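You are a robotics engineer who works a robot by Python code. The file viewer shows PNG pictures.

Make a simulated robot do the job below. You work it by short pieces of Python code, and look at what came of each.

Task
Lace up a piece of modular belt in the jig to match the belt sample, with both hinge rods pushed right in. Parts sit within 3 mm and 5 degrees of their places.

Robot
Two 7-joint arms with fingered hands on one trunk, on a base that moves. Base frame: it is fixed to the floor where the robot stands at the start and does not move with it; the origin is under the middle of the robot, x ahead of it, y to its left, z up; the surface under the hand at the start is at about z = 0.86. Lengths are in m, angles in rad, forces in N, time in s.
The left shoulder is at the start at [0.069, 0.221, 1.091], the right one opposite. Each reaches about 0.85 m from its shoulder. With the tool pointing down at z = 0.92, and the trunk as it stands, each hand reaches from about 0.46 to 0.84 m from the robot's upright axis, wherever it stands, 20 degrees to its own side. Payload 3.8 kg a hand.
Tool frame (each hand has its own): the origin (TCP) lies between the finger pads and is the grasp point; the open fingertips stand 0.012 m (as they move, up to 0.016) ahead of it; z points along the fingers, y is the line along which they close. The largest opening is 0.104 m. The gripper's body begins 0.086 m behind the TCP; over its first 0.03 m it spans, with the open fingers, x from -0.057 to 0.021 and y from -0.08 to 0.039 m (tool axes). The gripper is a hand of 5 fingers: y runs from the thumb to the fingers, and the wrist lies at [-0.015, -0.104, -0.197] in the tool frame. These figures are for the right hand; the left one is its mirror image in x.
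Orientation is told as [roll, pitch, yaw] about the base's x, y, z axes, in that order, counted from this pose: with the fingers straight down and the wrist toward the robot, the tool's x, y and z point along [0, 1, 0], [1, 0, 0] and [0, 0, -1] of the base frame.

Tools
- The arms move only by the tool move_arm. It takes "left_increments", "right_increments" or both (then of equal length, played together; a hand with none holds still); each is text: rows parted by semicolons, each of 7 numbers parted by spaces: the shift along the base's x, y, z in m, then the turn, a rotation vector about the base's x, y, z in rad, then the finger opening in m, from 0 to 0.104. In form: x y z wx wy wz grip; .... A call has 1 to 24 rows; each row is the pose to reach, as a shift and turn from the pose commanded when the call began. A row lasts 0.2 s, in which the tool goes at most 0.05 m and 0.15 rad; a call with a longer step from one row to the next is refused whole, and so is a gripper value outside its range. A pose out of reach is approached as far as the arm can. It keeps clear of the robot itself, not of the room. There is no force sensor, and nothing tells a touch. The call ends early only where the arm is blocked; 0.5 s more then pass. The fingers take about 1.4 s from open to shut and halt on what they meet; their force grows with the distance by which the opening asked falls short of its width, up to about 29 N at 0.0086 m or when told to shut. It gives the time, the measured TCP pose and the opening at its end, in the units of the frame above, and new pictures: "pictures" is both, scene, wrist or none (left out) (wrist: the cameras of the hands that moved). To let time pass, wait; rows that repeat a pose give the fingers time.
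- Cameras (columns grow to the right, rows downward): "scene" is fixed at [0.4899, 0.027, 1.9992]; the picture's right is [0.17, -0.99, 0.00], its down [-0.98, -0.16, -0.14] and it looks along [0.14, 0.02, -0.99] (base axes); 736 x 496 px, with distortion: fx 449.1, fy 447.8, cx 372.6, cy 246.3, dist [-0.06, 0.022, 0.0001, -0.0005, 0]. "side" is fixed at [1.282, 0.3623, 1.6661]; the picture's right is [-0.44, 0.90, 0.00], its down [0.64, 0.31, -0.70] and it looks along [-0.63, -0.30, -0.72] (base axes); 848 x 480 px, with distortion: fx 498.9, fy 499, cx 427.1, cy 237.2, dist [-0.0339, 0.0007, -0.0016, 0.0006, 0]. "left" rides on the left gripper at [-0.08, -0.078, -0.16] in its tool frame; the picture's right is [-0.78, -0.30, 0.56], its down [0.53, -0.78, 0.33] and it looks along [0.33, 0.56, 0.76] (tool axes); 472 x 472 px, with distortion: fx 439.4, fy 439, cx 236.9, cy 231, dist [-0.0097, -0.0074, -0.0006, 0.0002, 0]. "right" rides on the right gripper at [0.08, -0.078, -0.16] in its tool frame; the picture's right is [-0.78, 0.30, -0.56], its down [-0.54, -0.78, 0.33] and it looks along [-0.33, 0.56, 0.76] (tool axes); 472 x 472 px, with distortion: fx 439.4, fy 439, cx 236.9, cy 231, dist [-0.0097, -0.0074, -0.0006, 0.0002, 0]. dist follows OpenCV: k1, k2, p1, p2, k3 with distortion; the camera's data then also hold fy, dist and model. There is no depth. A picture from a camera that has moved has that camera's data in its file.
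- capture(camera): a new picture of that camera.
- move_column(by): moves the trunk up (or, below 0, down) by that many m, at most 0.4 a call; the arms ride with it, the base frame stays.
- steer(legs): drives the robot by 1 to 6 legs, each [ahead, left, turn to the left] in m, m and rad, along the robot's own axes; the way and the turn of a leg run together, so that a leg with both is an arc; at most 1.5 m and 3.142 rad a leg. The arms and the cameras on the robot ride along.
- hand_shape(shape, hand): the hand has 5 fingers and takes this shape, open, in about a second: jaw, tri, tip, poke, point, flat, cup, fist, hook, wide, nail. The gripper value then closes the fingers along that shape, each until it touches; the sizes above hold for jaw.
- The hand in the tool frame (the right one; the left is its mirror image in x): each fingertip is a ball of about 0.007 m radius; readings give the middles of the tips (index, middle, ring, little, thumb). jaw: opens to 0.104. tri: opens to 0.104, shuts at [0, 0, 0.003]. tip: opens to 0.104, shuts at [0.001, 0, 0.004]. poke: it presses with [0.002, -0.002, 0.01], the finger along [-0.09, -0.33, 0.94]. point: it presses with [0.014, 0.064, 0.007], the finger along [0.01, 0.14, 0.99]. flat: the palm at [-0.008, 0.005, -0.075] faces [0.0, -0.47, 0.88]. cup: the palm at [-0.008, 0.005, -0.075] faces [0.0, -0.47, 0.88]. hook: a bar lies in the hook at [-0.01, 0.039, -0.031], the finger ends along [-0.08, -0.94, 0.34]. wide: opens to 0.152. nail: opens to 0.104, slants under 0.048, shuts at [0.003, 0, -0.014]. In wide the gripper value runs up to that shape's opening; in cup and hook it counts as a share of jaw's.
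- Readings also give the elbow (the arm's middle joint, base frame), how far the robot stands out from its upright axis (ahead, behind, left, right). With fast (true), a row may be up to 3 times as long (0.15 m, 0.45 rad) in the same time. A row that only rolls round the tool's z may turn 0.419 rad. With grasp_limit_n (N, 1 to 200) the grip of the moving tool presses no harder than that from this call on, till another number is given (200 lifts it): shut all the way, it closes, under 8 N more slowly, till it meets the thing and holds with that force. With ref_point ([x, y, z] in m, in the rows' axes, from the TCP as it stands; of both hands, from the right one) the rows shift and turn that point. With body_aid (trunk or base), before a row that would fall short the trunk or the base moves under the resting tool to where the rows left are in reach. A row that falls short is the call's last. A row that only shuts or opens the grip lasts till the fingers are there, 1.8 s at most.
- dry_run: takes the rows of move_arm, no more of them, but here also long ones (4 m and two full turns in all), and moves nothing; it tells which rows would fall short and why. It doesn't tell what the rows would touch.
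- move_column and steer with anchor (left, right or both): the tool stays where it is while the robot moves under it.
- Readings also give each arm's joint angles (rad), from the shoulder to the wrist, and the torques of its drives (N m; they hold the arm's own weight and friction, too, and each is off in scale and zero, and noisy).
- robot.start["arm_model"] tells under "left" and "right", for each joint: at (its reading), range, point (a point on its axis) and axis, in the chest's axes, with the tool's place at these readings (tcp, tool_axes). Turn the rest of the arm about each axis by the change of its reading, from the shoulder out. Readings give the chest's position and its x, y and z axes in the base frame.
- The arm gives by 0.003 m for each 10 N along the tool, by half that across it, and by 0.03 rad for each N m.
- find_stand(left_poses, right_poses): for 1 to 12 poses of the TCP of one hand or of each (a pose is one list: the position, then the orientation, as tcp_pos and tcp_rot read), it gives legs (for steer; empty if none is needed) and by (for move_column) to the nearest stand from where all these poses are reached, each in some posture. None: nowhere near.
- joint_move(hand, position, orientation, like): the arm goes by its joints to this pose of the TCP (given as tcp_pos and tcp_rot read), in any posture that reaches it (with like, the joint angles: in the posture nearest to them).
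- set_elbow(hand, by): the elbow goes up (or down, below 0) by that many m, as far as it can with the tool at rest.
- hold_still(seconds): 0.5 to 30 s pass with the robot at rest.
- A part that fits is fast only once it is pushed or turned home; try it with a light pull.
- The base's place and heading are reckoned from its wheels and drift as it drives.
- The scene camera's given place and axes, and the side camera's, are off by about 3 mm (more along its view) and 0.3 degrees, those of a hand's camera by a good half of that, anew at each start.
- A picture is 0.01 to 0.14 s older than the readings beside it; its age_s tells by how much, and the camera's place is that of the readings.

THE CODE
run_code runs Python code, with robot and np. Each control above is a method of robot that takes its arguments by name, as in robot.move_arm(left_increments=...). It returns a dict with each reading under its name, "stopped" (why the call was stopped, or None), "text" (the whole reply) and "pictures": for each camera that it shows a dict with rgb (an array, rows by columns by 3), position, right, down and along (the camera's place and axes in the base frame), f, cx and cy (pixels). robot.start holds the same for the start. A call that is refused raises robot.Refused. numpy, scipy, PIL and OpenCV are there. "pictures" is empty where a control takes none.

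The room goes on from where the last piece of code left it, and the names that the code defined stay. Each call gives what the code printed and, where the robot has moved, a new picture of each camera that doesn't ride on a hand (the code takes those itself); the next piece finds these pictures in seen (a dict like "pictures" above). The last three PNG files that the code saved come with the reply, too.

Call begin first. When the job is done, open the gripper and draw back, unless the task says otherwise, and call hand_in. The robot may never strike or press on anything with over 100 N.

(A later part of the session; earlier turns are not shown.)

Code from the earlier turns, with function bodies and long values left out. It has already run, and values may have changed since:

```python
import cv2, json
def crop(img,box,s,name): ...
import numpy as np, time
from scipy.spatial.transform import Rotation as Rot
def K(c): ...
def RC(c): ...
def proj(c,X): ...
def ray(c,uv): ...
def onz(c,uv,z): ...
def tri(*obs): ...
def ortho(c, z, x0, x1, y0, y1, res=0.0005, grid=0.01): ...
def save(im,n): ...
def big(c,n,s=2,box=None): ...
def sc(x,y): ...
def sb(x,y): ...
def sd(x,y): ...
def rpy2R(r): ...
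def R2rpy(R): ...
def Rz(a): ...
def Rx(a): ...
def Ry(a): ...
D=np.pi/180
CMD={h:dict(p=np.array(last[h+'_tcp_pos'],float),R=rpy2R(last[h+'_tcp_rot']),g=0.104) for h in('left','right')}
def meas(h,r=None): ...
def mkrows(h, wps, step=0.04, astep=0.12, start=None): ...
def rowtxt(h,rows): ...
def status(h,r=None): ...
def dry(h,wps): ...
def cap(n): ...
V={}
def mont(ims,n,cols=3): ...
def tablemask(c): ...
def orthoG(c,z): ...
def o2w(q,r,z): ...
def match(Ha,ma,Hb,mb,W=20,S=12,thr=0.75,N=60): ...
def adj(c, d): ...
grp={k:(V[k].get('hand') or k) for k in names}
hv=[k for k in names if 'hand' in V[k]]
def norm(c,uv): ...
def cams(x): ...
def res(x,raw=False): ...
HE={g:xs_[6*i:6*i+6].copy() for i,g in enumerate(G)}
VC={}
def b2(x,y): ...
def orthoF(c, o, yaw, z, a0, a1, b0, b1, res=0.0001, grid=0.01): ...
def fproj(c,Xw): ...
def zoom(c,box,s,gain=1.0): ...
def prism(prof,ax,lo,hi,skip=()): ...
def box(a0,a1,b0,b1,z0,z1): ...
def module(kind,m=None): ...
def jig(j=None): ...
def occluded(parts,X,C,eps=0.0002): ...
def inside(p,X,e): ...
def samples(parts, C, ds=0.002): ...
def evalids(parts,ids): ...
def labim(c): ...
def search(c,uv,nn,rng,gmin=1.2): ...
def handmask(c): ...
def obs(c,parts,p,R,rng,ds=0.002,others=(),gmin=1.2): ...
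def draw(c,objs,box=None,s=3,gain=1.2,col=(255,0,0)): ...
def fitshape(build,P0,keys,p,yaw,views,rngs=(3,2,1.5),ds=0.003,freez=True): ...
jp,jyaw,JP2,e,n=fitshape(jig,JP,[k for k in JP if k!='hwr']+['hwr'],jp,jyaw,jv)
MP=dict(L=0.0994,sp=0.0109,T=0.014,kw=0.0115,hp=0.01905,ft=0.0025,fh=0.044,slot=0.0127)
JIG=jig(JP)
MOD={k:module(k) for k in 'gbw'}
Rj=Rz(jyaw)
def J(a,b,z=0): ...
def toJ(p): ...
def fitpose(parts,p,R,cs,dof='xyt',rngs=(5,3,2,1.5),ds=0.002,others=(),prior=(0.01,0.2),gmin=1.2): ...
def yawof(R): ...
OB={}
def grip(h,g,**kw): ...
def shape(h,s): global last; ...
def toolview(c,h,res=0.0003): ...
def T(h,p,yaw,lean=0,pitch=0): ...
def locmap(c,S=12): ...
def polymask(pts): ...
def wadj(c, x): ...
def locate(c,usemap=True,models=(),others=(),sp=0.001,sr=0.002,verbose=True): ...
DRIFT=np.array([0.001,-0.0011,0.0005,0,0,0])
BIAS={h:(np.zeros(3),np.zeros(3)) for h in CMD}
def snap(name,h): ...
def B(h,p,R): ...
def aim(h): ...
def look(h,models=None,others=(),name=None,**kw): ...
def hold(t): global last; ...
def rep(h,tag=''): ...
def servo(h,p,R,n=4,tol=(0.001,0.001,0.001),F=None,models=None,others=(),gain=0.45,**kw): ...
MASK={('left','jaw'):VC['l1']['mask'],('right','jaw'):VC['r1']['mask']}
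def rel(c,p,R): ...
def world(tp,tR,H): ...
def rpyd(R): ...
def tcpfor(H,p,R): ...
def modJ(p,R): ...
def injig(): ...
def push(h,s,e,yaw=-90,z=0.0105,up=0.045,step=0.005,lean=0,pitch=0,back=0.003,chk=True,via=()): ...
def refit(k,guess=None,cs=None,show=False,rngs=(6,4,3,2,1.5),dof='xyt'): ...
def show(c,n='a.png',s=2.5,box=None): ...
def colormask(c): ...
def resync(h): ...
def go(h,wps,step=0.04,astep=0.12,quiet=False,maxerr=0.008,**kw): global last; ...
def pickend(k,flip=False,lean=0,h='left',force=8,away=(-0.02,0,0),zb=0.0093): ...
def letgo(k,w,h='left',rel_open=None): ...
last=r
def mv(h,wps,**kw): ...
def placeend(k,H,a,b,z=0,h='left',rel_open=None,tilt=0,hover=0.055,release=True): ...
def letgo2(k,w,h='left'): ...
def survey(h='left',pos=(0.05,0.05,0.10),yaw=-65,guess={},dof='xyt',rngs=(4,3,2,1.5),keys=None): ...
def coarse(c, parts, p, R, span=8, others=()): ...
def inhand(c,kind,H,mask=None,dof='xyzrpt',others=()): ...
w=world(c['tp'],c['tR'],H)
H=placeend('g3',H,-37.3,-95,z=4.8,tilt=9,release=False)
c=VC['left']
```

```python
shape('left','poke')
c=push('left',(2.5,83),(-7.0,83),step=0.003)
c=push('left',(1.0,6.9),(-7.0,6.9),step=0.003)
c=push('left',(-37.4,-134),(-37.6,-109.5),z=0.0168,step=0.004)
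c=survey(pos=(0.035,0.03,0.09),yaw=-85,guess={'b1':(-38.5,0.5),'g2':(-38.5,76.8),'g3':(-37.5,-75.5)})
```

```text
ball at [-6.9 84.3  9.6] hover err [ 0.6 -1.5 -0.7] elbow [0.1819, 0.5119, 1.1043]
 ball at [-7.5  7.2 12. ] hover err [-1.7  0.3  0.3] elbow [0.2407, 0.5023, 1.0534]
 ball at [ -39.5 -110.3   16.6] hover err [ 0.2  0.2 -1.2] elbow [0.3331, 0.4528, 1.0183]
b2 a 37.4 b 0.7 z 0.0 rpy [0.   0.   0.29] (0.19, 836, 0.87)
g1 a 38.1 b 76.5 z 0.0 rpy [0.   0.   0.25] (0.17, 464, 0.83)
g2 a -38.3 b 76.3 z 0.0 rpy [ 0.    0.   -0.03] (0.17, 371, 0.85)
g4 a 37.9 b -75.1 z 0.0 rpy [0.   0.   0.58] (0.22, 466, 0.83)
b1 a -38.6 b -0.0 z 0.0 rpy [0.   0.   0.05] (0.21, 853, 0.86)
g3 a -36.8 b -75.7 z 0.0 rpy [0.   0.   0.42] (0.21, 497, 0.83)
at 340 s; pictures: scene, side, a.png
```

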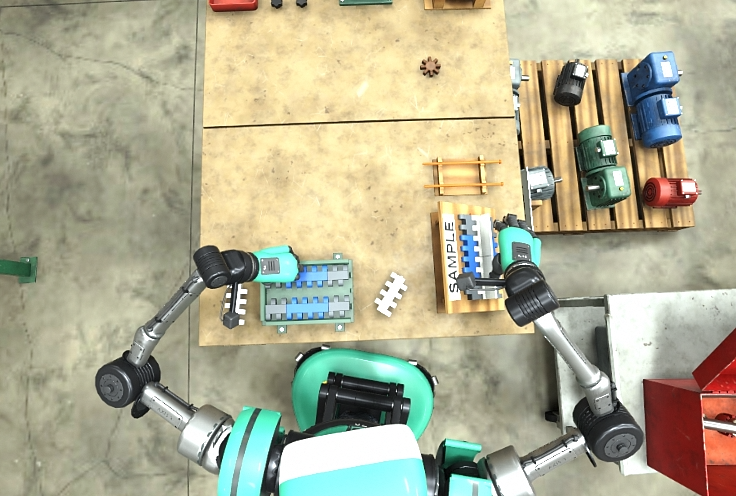

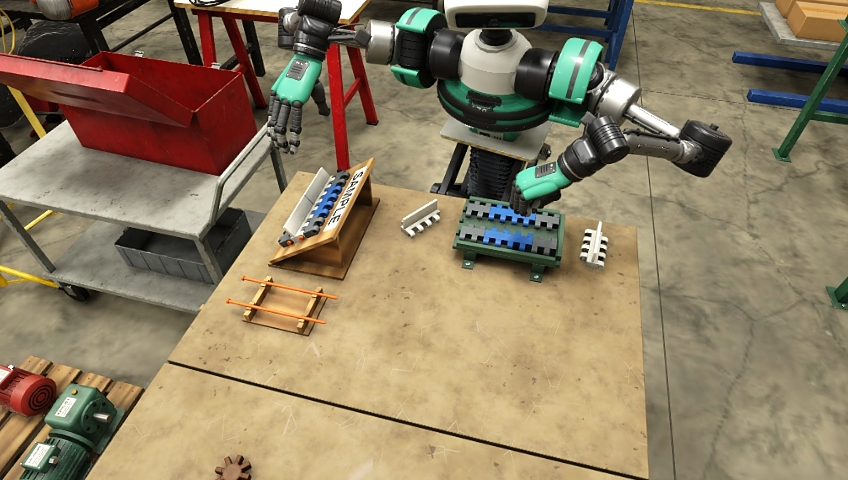

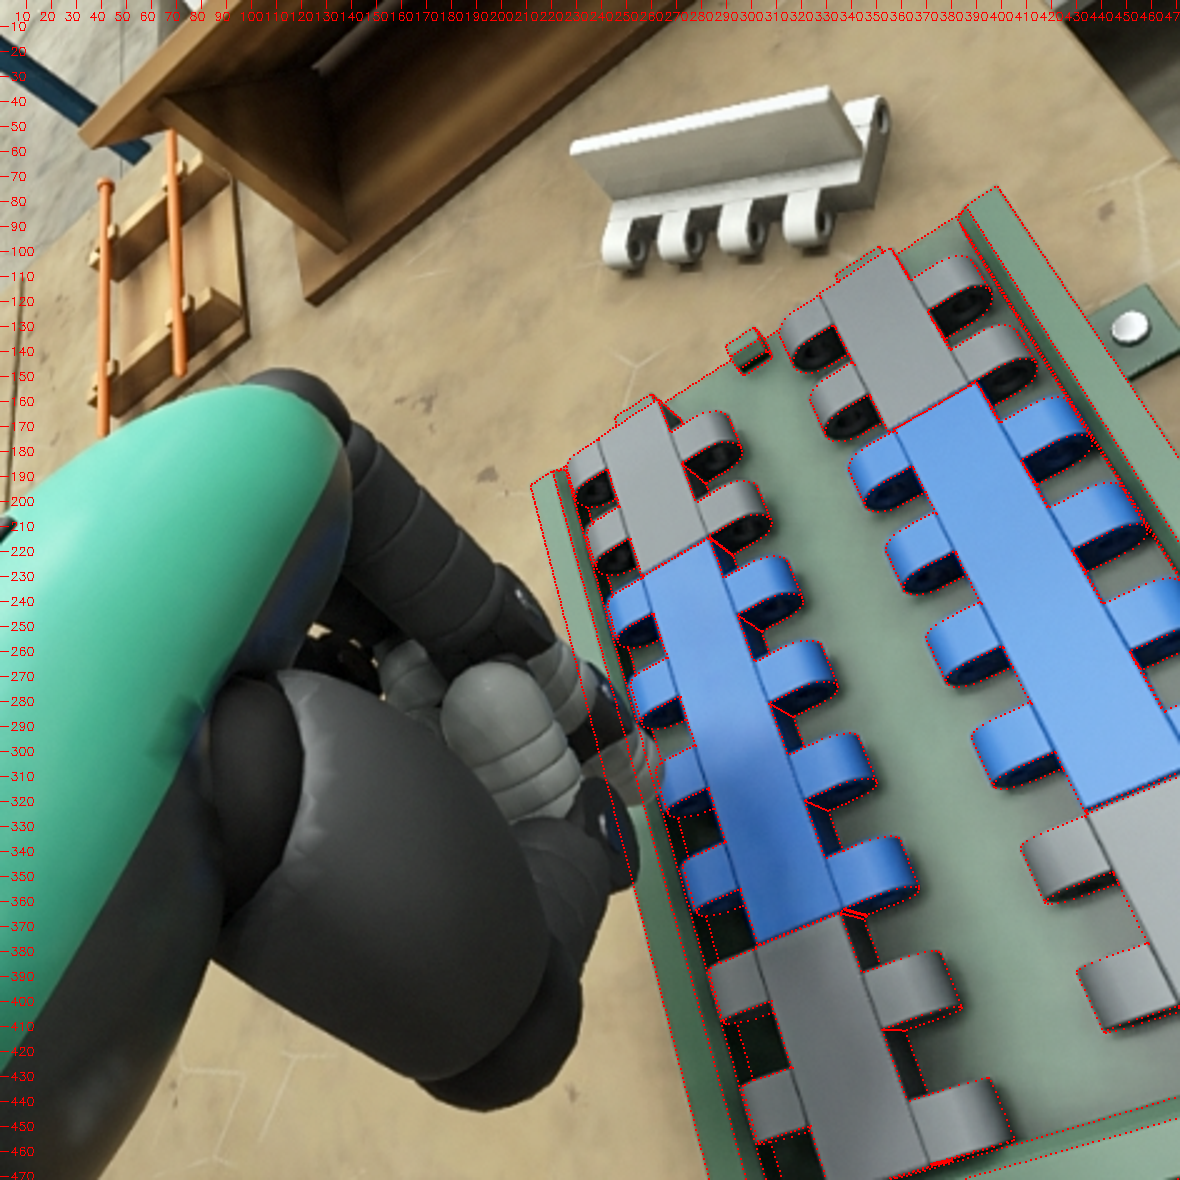

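```python
c=push('left',(1.0,-69.3),(-6.6,-69.3),step=0.003)
c=push('left',(0.0,-81.5),(6.5,-81.5),step=0.003)
c=push('left',(0.0,-5.6),(6.5,-5.6),step=0.003)
c=survey(pos=(0.035,0.03,0.09),yaw=-85,guess={'g3':(-38.5,-75.7),'b2':(38.5,0.7)})
```

```text
ball at [ -7.1 -70.5   9. ] hover err [-0.8  0.7  0.9] elbow [0.3118, 0.4658, 1.0228]
 ball at [  5.7 -81.9  11.6] hover err [-0.7  0.6  1. ] elbow [0.3264, 0.4577, 1.0144]
 ball at [ 5.6 -7.  11.1] hover err [-0.9  0.3 -1.6] elbow [0.266, 0.4963, 1.042]
b2 a 38.6 b 0.8 z 0.0 rpy [0.   0.   0.04] (0.18, 838, 0.88)
g1 a 38.0 b 76.7 z 0.0 rpy [0.   0.   0.09] (0.19, 417, 0.84)
g2 a -38.3 b 76.4 z 0.0 rpy [ 0.    0.   -0.07] (0.18, 370, 0.87)
g4 a 38.7 b -75.1 z 0.0 rpy [0.   0.   0.16] (0.21, 469, 0.81)
b1 a -38.6 b 0.1 z 0.0 rpy [0.   0.   0.05] (0.21, 845, 0.83)
g3 a -38.4 b -76.0 z 0.0 rpy [0.  0.  0.6] (0.2, 532, 0.82)
at 351 s; pictures: scene, side, a.png
```

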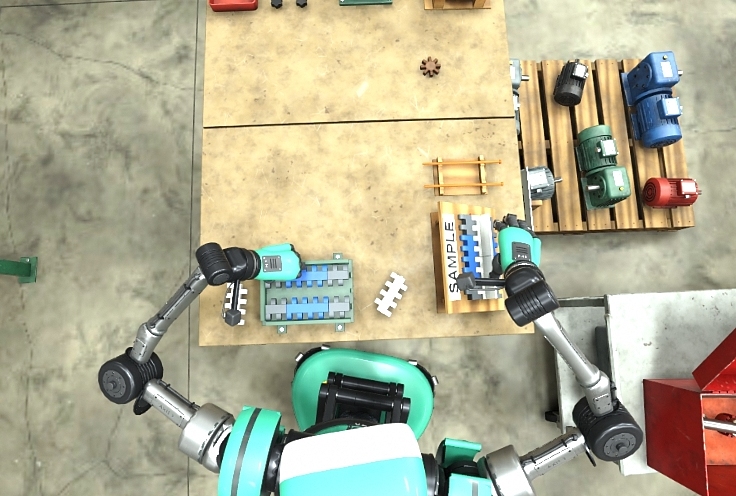

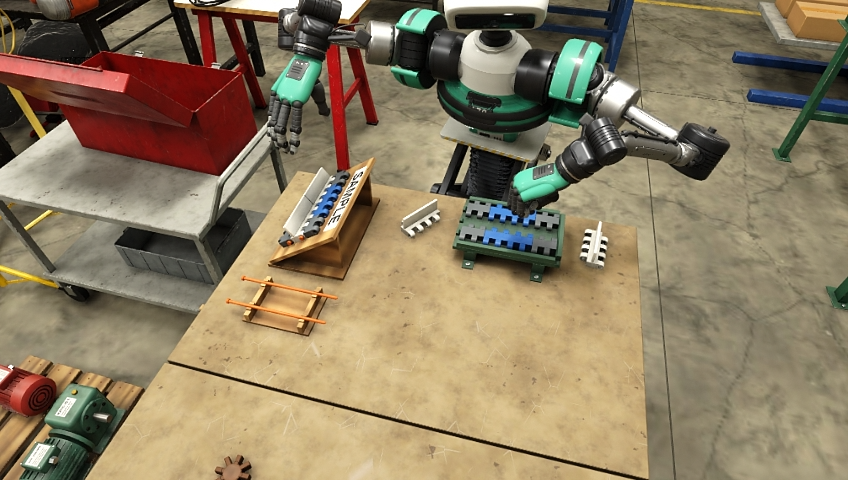

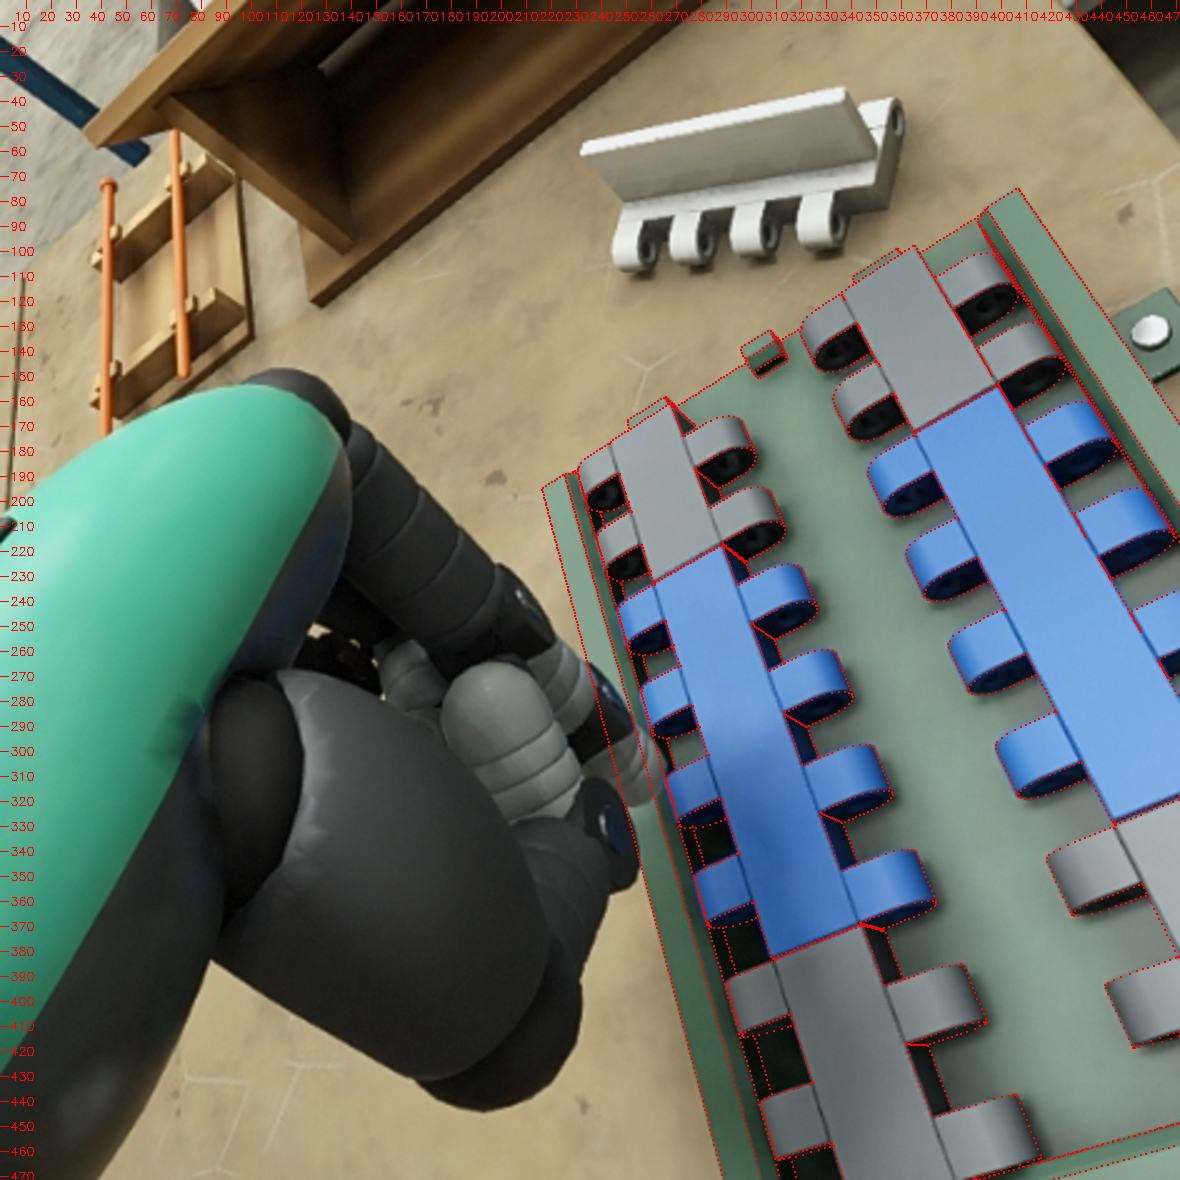

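```python
cs_,cd_=snap('s','scene'),snap('d','side')
for k in('w1','w2'):
    p,R,e=fitpose(MOD['w'],*OB[k],[cd_],rngs=(3,2,1.5)); print(k,p-OB[k][0],(yawof(R)-yawof(OB[k][1]))/D,e)
print('w2',T('left',OB['w2'][0]+[0,0,0.034],-84))
print('w1',T('left',OB['w1'][0]+[0,0,0.034],-112))
for b in(0.05,-0.05):
    for z in(0.034,0.09): print(b,z,T('left',J(0,b,z),11.8))
for a in(0.019,-0.019):
    for b in(-0.22,-0.11):
        for pt in(0,-20): print('rod',a,b,pt,T('right',J(a,b,0.011),11.8,0,pt))
for pt in(0,-20,-30): print('rodpick',pt,T('right',[0.90,-0.13,0.89],11.8,0,pt))
```

```text
w1 [ 0.0001 -0.0004  0.    ] 0.09135024461703474 (0.2, 456, 0.7)
w2 [ 0. -0.  0.] 0.07367816199180445 (0.25, 587, 0.83)
w2 every row is in reach
w1 every row is in reach
0.05 0.034 left  (row 1: joint 4 at its end (1 is at the shoulder); short by 0.019 m and 0.384 rad; the last pose is in reach with the trunk moved by 0.1 m)
0.05 0.09 left  (row 1: joint 4 at its end (1 is at the shoulder); short by 0.005 m and 0.157 rad; the last pose is in reach with the trunk moved by -0.05 m)
-0.05 0.034 every row is in reach
-0.05 0.09 every row is in reach
rod 0.019 -0.22 0 every row is in reach
rod 0.019 -0.22 -20 every row is in reach
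rod 0.019 -0.11 0 every row is in reach
rod 0.019 -0.11 -20 every row is in reach
rod -0.019 -0.22 0 every row is in reach
rod -0.019 -0.22 -20 every row is in reach
rod -0.019 -0.11 0 every row is in reach
rod -0.019 -0.11 -20 every row is in reach
rodpick 0 right  (row 1: joint 7 at its end (1 is at the shoulder); short by 0.019 m and 0.017 rad; the last pose is in reach with the trunk moved by -0.05 m)
rodpick -20 every row is in reach
rodpick -30 every row is in reach
at 351 s; pictures: scene, side
```

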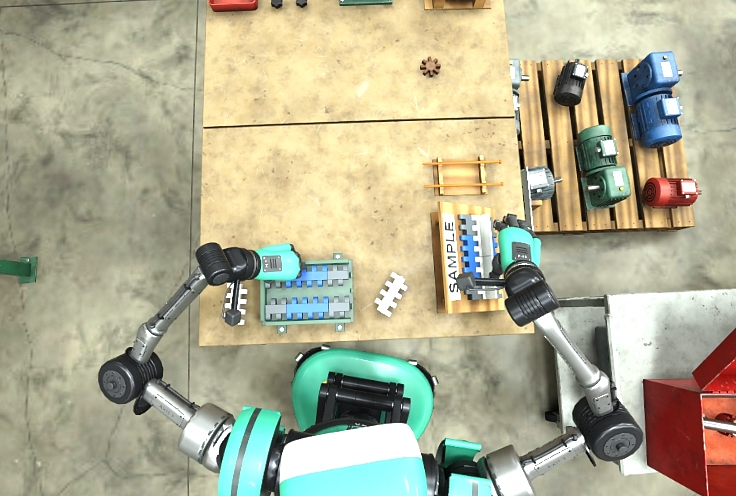

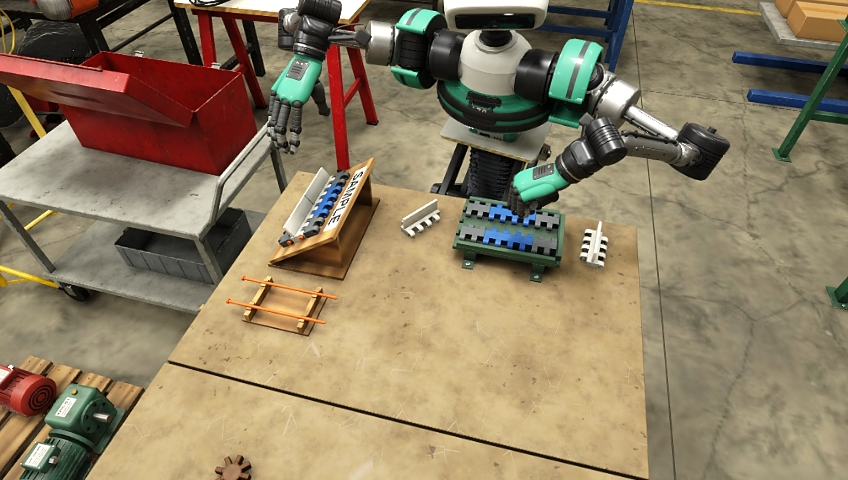

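```python
mv('left',[([0.68,0.28,1.02],rpy2R([0,0,-60*D]),None)],quiet=True)
shape('left','tri')
def drive(d):
    global last,DRIFT
    p0={h:meas(h)[0] for h in CMD}; x0=np.array(last['robot x, y, heading'])
    r=robot.steer(legs=[[d,0,0]]); last=r; x1=np.array(r['robot x, y, heading']); print(r['stopped'],x0,x1)
    for h in CMD:
        print(h,meas(h)[0]-p0[h]); CMD[h]['p']=CMD[h]['p']+np.r_[x1[:2]-x0[:2],0]
drive(-0.09)
cs=[]
for p,r in(([0.60,0.28,1.0],[0,0,-60]),([0.62,0.20,0.99],[0,0,-30]),([0.62,0.32,0.99],[0,0,0]),([0.55,0.36,0.99],[0,0,-60])):
    mv('left',[(p,rpy2R(np.array(r)*D),None)],quiet=True); c=look('left',others=injig(),sp=0.004,sr=0.006); cs.append(c['corr']); print(c['corr']*1000,np.round((c['tp']-p)*1000,1))
print(np.mean(cs,0)*1000)
```

```text
None [0.0997 0.0002 0.    ] [0.0156 0.0027 0.    ]
left [-0.0868  0.0001 -0.0021]
right [-0.0852  0.0007  0.0012]
[-0.8605  1.9266 -0.7035 -0.5652 -0.3238 -1.6289] [-0.4  2.3 -2.3]
[-1.9318  1.4126 -0.2156  0.3995  1.3272  1.4716] [-1.9  1.6 -2.9]
[-1.5783  0.9658  0.0996 -0.661   0.8843  0.61  ] [-2.2 -1.9  0.5]
[-0.6478  0.4589 -0.1996  0.0707  1.0686  0.7627] [ 0.2  0.7 -3.1]
[-1.2546  1.191  -0.2547 -0.189   0.7391  0.3038]
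at 362 s; pictures: scene, side
```

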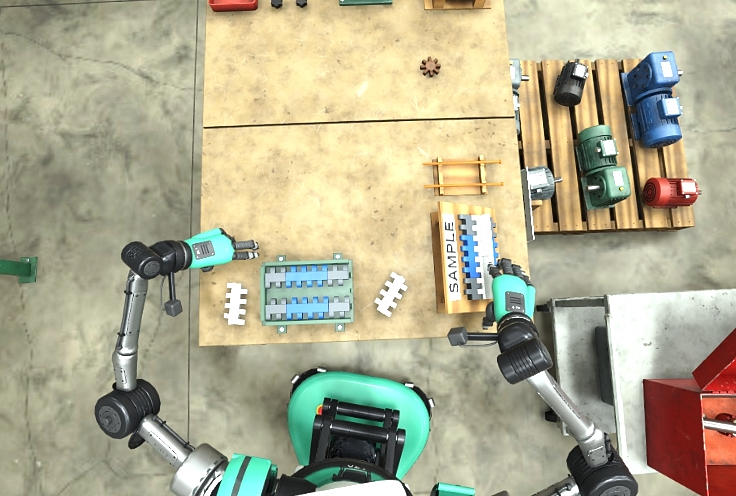

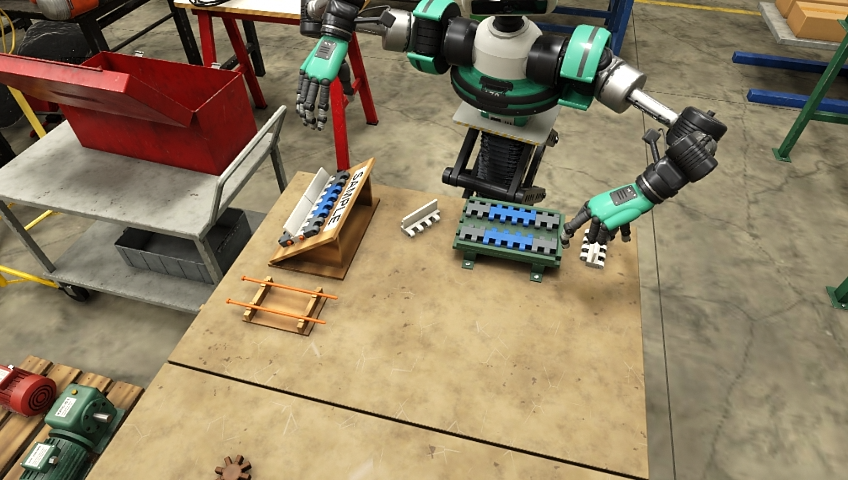

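```python
DRIFT[:3]+=np.mean(cs,0)[:3]; BIAS['left']=(BIAS['left'][0]+np.array([0.001,-0.0005,0.0015]),BIAS['left'][1])
grip('left',0.005)
mv('left',[([0.66,0.30,0.98],rpy2R([0,0,-60*D]),None)],quiet=True)
c=snap('t','left'); m=colormask(c); MASK['left','tri']=cv2.dilate(m.astype(np.uint8),np.ones((7,7),np.uint8))>0
save(np.hstack([c['rgb'],np.dstack([m*255]*3).astype(np.uint8)]),'b.png')
def pickw(k,h='left',force=14):
    p,R=OB[k]; R=R@Rz(np.pi); OB[k]=(p,R); yw=yawof(R); M=MASK[h,'tri']
    Rg=rpy2R([0,0,yw]); pg=p+[0,0,0.0335]
    grip(h,0.028)
    up=pg+[0,0,0.08]
    t=dry(h,[(up,Rg,None),(pg,Rg,None)]); assert t.startswith('every'),t
    mv(h,[(up,Rg,None)],quiet=True)
    c=servo(h,pg+[0,0,0.03],Rg,n=2,step=0.02,tol=(0.0015,0.002,0.0015),F=R,others=injig())
    c=servo(h,pg,Rg,step=0.008,n=4,tol=(0.001,0.002,0.0015),F=R,others=injig())
    r=go(h,[(None,None,0.013),(None,None,0.0),(None,None,0.0)],grasp_limit_n=force); print('elbow',r[h+'_elbow'],r[h+'_fingertips'])
    c=look(h,others=injig()); H=inhand(c,'w',rel(c,p,R),M); w=world(c['tp'],c['tR'],H); print(np.round((w[0]-p)*1000,1),rpyd(R.T@w[1]))
    mv(h,[(pg+[0,0,0.015],None,None,0.005),(up,None,None,0.025)],quiet=True)
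    c=look(h,others=injig()); H=inhand(c,'w',H,M); w=world(c['tp'],c['tR'],H); print(rpyd(R.T@w[1]))
    save(draw(c,[(MOD['w'],)+w],s=2.5),'a.png')
    return H
H=pickw('w2')
```

```text
servo left err mm [-1.18  1.75  1.26] ° [-0.34 -0.18 -0.36] corr [ 0.9 -0.5  1. ]
 servo left err mm [-1.37 -0.94 -0.94] ° [-0.24 -0.2  -0.35] corr [ 0.2 -0.7 -0.4]
 servo left err mm [-1.11  1.79  0.59] ° [-0.39 -0.24 -0.28] corr [ 1.1 -0.1  0.4]
 servo left err mm [ 1.91 -0.01  0.58] ° [0.32 0.13 0.22] corr [ 0.8 -1.1  0.3]
 servo left err mm [-0.33  0.99 -0.97] ° [ 0.31 -0.01  0.31] corr [ 1.3  0.  -1.3]
left p [0.4508 0.3634 0.8924] rpy° [  0.3   0.1 -83.8] err mm [-1.   0.8 -1.3] ° [ 0.07 -0.21  0.13] open 0.0 q [1.018, 1.503, -0.759, 1.742, 2.145, -1.415, -1.278] t 374.4
elbow [0.1276, 0.5107, 1.0738] [[-0.009, 0.0066, 0.0043], [0.0076, 0.0057, 0.0041], [0.0252, -0.0073, -0.0593], [0.0364, -0.0079, -0.065], [0.0001, -0.0096, 0.0033]]
inhand [-1.09 -2.37 31.82] (0.24, 412, 0.76) [-0.1  2.6  0.5] [ 0.17  1.8  -0.51]
inhand [ 1.21 -3.82 30.49] (0.28, 432, 0.78) [-0.03  1.43 -1.41]
at 376 s; pictures: scene, side, b.png, a.png
```

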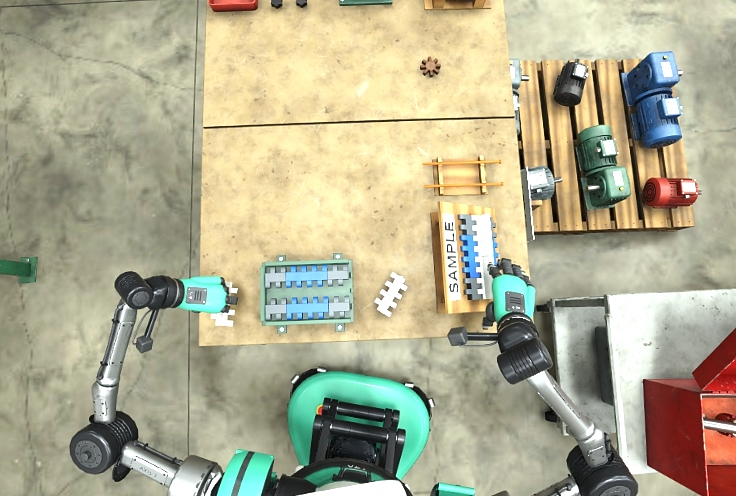

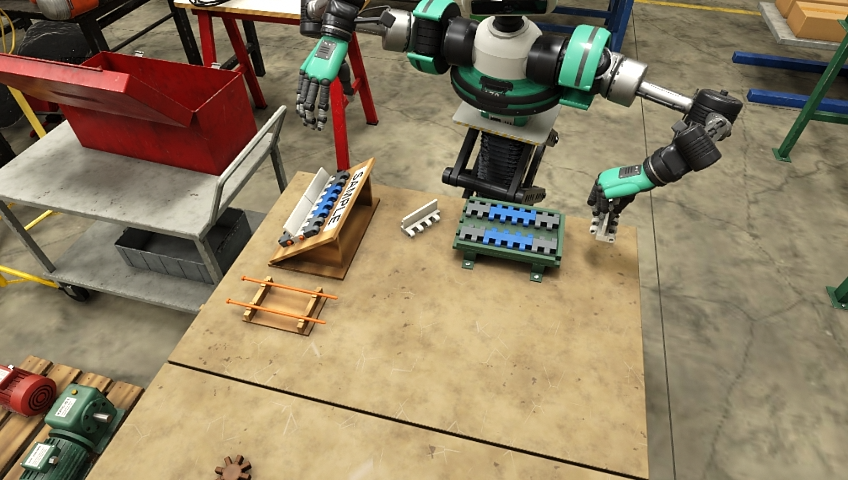

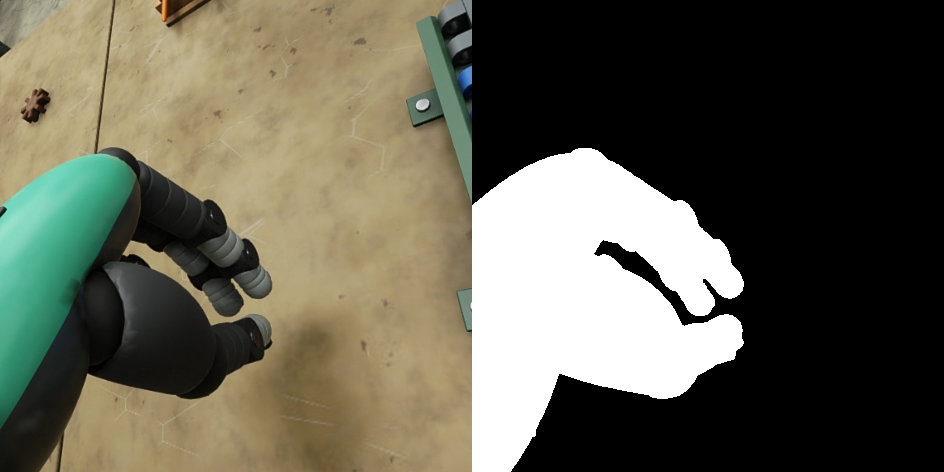

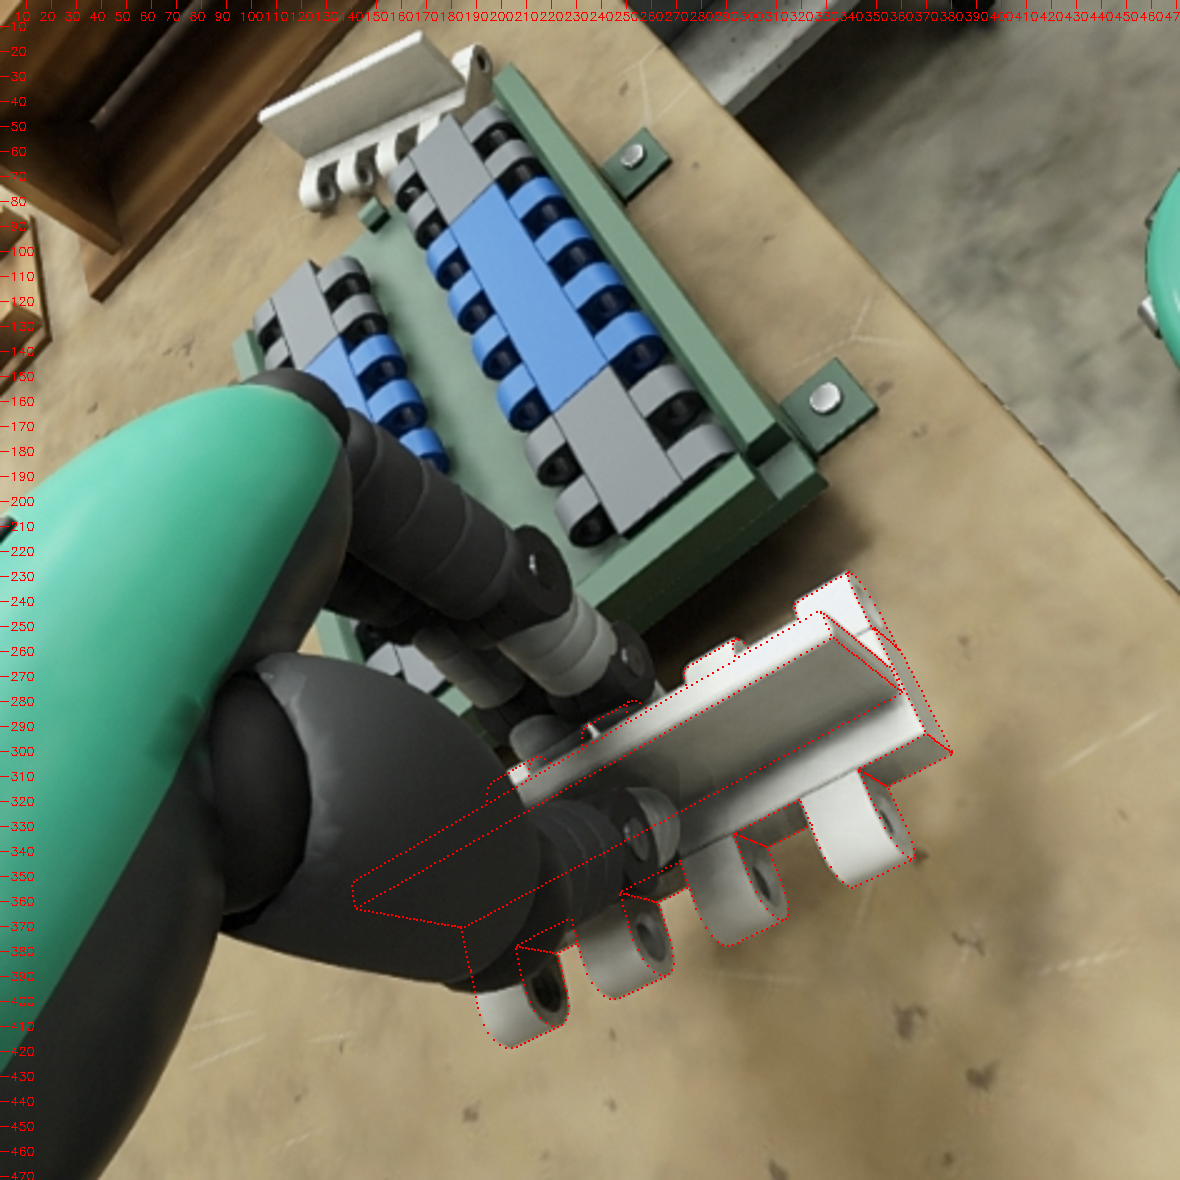

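```python
p,y,MP3,e,n=fitshape(lambda m:module('w',m),MP,['ft','fh','sp','kw'],OB['w1'][0],yawof(OB['w1'][1]),['l3','l4','l11','r0','r1','l9'],freez=False)
print(p,y/D,e,n,{k:round(v*1000,2) for k,v in MP3.items()})
MPW=dict(MP); MPW['ft']=MP3['ft']; MPW['fh']=MP3['fh']; MOD['w']=module('w',MPW)
def held(H,h='left',kind='w',M=None,extra=()):
    M=MASK[h,'tri'] if M is None else M
    c=look(h,others=injig()+[(MOD[kind],)+world(*aim(h),H)]); cd_=snap('d','side')
    oth=[(JIG,jp,Rj)]+injig()
    H1=inhand(c,kind,H,M,others=oth); c=dict(c); c['mask']=M
    p,R,e=fitpose(MOD[kind],*world(c['tp'],c['tR'],H1),[c,cd_]+list(extra),dof='xyzrpt',rngs=(2,1.5,1.2),ds=0.0012,prior=(0.002,0.05),others=oth)
    H=rel(c,p,R); print('| joint',np.round(H[0]*1000,1),e,'|',modJ(p,R)); return c,cd_,H,(p,R)
tgt=J(0,0.05125,0)
tp,tR=tcpfor(H,tgt,Rj); print(R2rpy(tR)/D)
path=[([0.48,0.35,0.995],None,None),(tp+[0,0,0.06],tR,None)]
print(dry('left',path+[(tp,tR,None)]).split('\n')[0])
mv('left',path)
c,cd_,H,w=held(H)
tp,tR=tcpfor(H,tgt,Rj); mv('left',[(tp+[0,0,0.022],tR,None,0.012)])
c,cd_,H,w=held(H)
def show2(c,cd_,w,kind='w'):
    o=[(JIG,jp,Rj)]+injig()+[(MOD[kind],)+w]
    save(np.hstack([draw(c,o,(150,170,460,472),s=3)[:900],draw(cd_,o,(470,180,570,280),s=9)]),'a.png')
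show2(c,cd_,w)
```

```text
[ 0.5396 -0.0175  0.859 ] 67.93586774174246 0.21275942783939686 1755 {'L': 99.4, 'sp': np.float64(10.98), 'T': 14.0, 'kw': np.float64(11.79), 'hp': 19.05, 'ft': np.float64(2.78), 'fh': np.float64(43.73), 'slot': 12.7}
[-0.1968 -1.5447 13.3942]
every row is in reach
left p [0.5025 0.2353 0.9911] rpy° [-0.3 -1.8 13.5] err mm [-0.6  1.9  0.6] ° [-0.11 -0.14 -0.06] open 0.0 q [1.405, 1.134, -0.831, 2.251, 1.037, -1.73, 1.131] t 379.6
inhand [ 0.48 -5.7  33.69] (0.23, 469, 0.72) | joint [ 0.7 -5.6 34.4] (0.19, 1034, 0.86) | a -1.2 b 51.6 z 58.7 rpy [-0.23  0.65 -0.26]
left p [0.5006 0.2354 0.9536] rpy° [-0.5 -2.9 13.9] err mm [-3.4  1.2 -2.9] ° [-0.18 -0.27  0.08] open 0.0 q [1.312, 1.176, -0.867, 2.295, 0.946, -1.644, 1.175] t 380.6
inhand [-0.06 -2.51 33.44] (0.23, 473, 0.73) | joint [ 0.2 -2.4 34.2] (0.21, 1017, 0.87) | a 0.4 b 52.5 z 21.9 rpy [-0.24 -0.3   0.13]
at 381 s; pictures: scene, side, a.png
```

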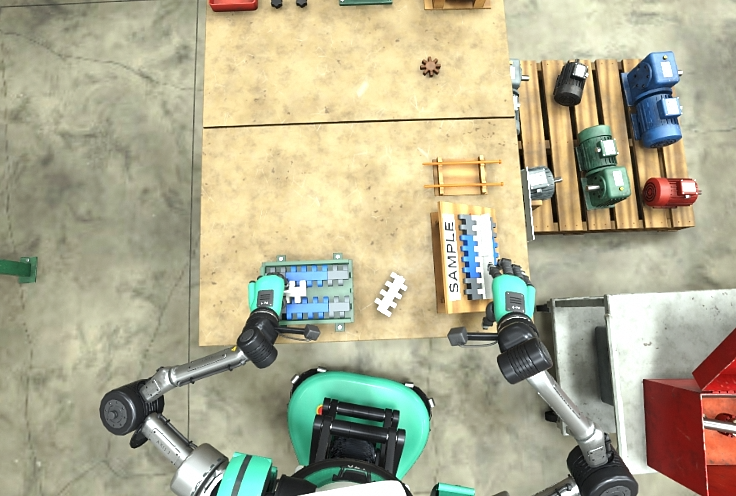

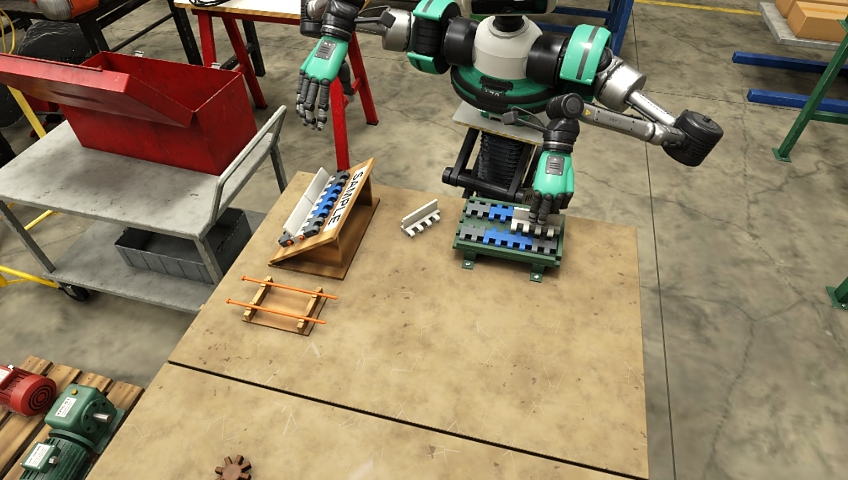

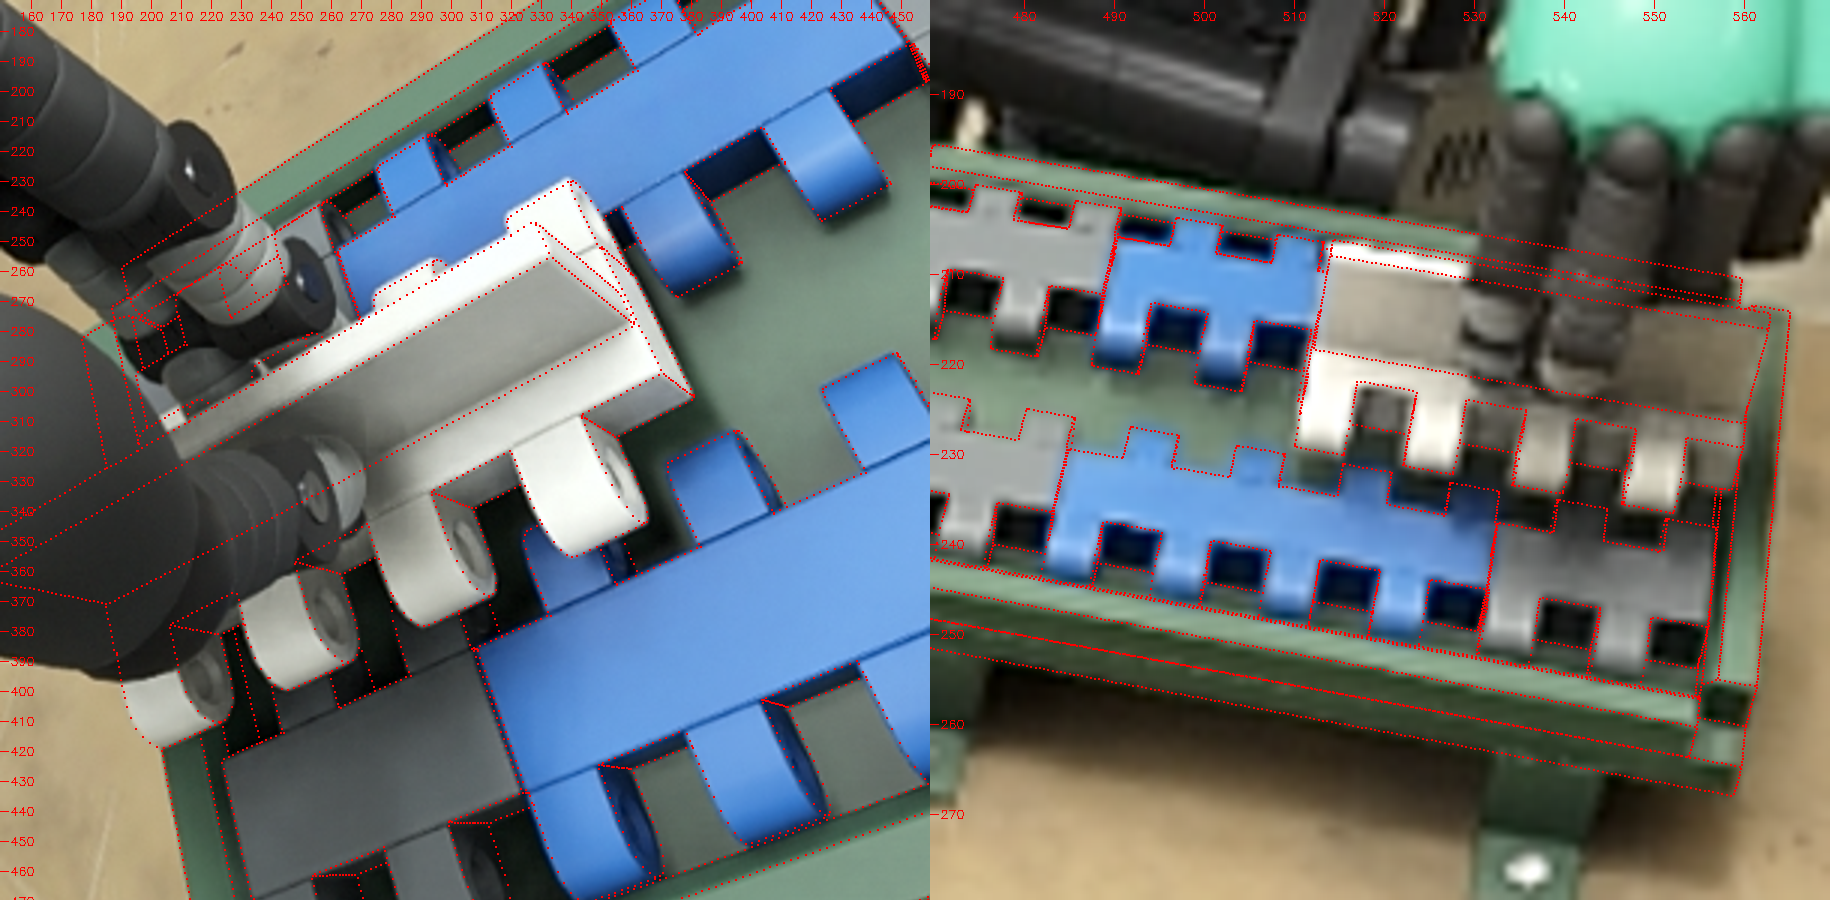

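```python
r=robot.capture(camera='left'); print([k for k in r.keys()]); print(r['text'][:300])
for grp_ in('left','right'):
    o=np.array([V[k]['tR'].T@(V[k]['position']-V[k]['tp']) for k in hv if grp[k]==grp_]); print(grp_,np.round(o*1000,1).T)
print(meas('left')[0])
for i in range(2):
    hold(0.5); r=robot.capture(camera='left'); c=r['pictures']['left']; p,R=meas('left'); print(p,R.T@(c['position']-p),c['age_s'])
```

```text
['stopped', 'text', 'taken', 'pictures']
taken
left [[ -79.3  -78.7  -78.4  -80.1  -78.3  -80.2  -81.6  -80.2  -79.3  -79.2  -79.5  -79.9  -79.9]
 [ -77.8  -77.4  -78.   -77.2  -77.7  -76.2  -76.2  -79.2  -77.   -78.1  -77.4  -78.   -76.8]
 [-161.7 -159.1 -160.7 -159.5 -160.  -160.7 -158.9 -159.8 -160.3 -160.2 -158.8 -160.3 -159.9]]
right [[  79.2   78.6   78.4   79.    79.8   79.7   79.3   79.2]
 [ -78.1  -77.8  -78.1  -78.3  -77.6  -77.9  -76.8  -78. ]
 [-160.4 -159.9 -158.9 -161.3 -159.9 -158.8 -159.7 -159.1]]
[0.5006 0.2354 0.9536]
[0.5006 0.2354 0.9539] [-0.0803 -0.0761 -0.1584] 0.04
[0.5006 0.2354 0.954 ] [-0.0803 -0.0761 -0.1584] 0.05
at 382 s; pictures: scene, side
```

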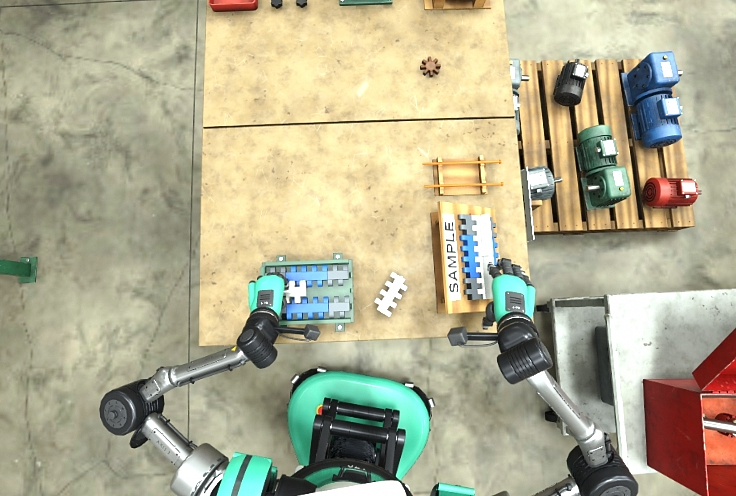

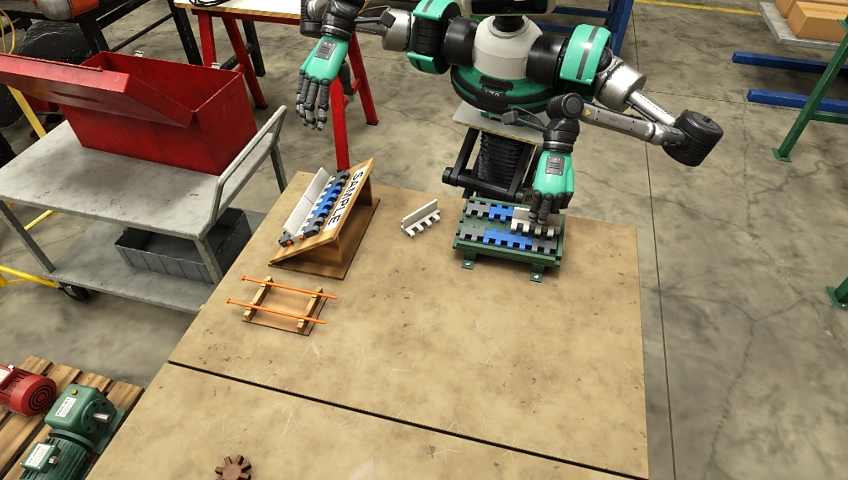

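```python
CAMOFF={'left':np.array([-0.0795,-0.0777,-0.1599]),'right':np.array([0.0795,-0.0777,-0.1599])}
CAMROT={h:Rot.from_matrix(np.array([V[k]['tR'].T@RC(V[k]).T for k in hv if grp[k]==h])).mean().as_matrix() for h in CAMOFF}
def snap(name,h):
    c=cap(h)
    if h in('left','right'):
        c['tR']=RC(c).T@CAMROT[h].T; c['tp']=c['position']-c['tR']@CAMOFF[h]; c['hand']=h; VC[name]=wadj(adj(c,HE[h]),DRIFT)
    else: VC[name]=adj(c,HE[h])
    return VC[name]
def nudge(h,w,tp_,tR_,gain=1.0,step=0.004):
    # move so that the held thing at w goes to (tp_,tR_)
    c=CMD[h]; dR=Rot.from_rotvec(gain*Rot.from_matrix(tR_@w[1].T).as_rotvec()).as_matrix()
    tcp=VC[h]['tp']; new=w[0]+gain*(tp_-w[0])+dR@(tcp-w[0])
    return go(h,[(c['p']+new-tcp,dR@c['R'],None,step)],quiet=True)
c,cd_,H,w=held(H)
for z in(0.019,0.0165,0.016):
    nudge('left',w,J(0,0.05125,z),Rj); c,cd_,H,w=held(H)
```

```text
inhand [ 0.82 -4.07 31.85] (0.23, 476, 0.74) | joint [ 1.1 -4.  32.5] (0.2, 1006, 0.84) | a 0.3 b 52.5 z 22.4 rpy [-0.17 -0.33  0.12]
inhand [ 0.83 -4.07 31.89] (0.24, 472, 0.75) | joint [ 1.1 -4.  32.7] (0.19, 1029, 0.88) | a 0.3 b 50.9 z 18.9 rpy [-0.15  0.2   0.36]
inhand [ 0.88 -4.09 31.98] (0.25, 471, 0.73) | joint [ 1.  -4.  32.6] (0.2, 1033, 0.87) | a 1.1 b 50.9 z 17.2 rpy [ 0.33 -0.34  0.79]
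inhand [ 0.9  -4.07 32.04] (0.24, 473, 0.73) | joint [ 1.1 -4.  32.6] (0.2, 1045, 0.87) | a -0.2 b 50.9 z 16.1 rpy [-0.17  0.19 -0.1 ]
at 384 s; pictures: scene, side
```

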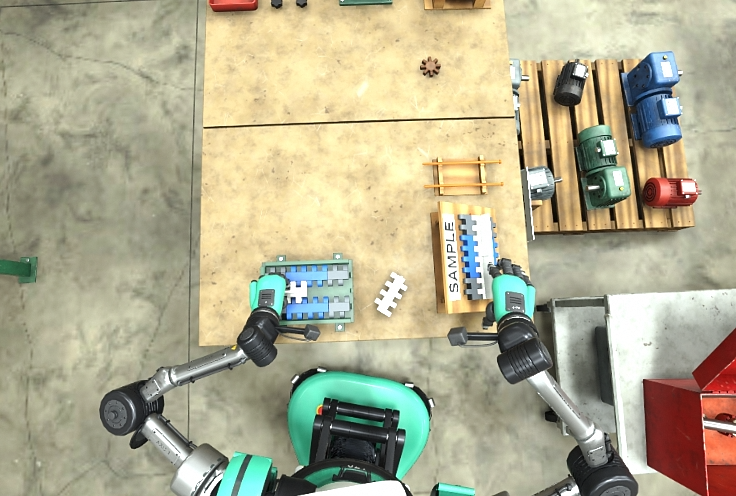

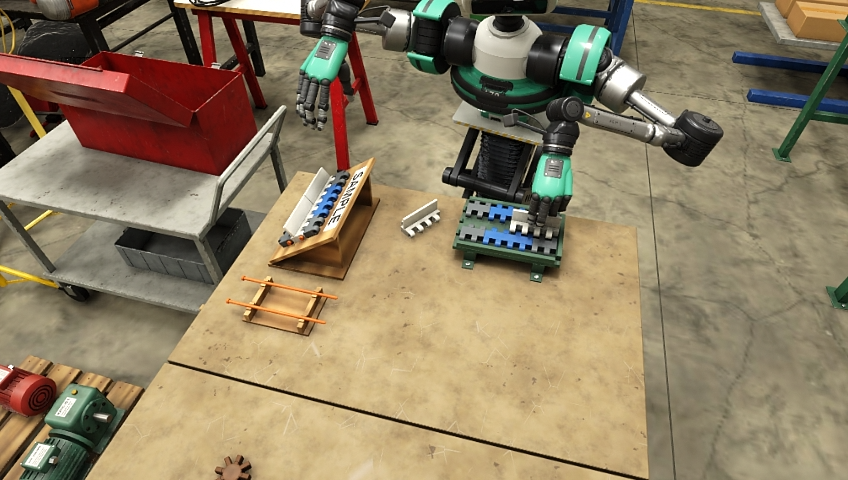

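```python
def step(h,da,db,dz,st=0.002): return go(h,[(CMD[h]['p']+Rj@np.array([da,db,dz])*1e-3,None,None,st)],quiet=True)
step('left',0.1,0.3,-2); c,cd_,H,w=held(H)
step('left',0,0,-2.5); c,cd_,H,w=held(H)
show2(c,cd_,w)
```

```text
inhand [ 0.88 -4.06 32.  ] (0.24, 472, 0.72) | joint [ 1.1 -4.  32.7] (0.19, 1019, 0.85) | a -1.3 b 51.3 z 14.7 rpy [-0.25  0.19  0.03]
inhand [ 1.03 -4.09 32.03] (0.24, 468, 0.74) | joint [ 1.2 -4.  32.6] (0.2, 1045, 0.86) | a -1.0 b 51.4 z 12.9 rpy [-0.3   0.3  -0.49]
at 385 s; pictures: scene, side, a.png
```

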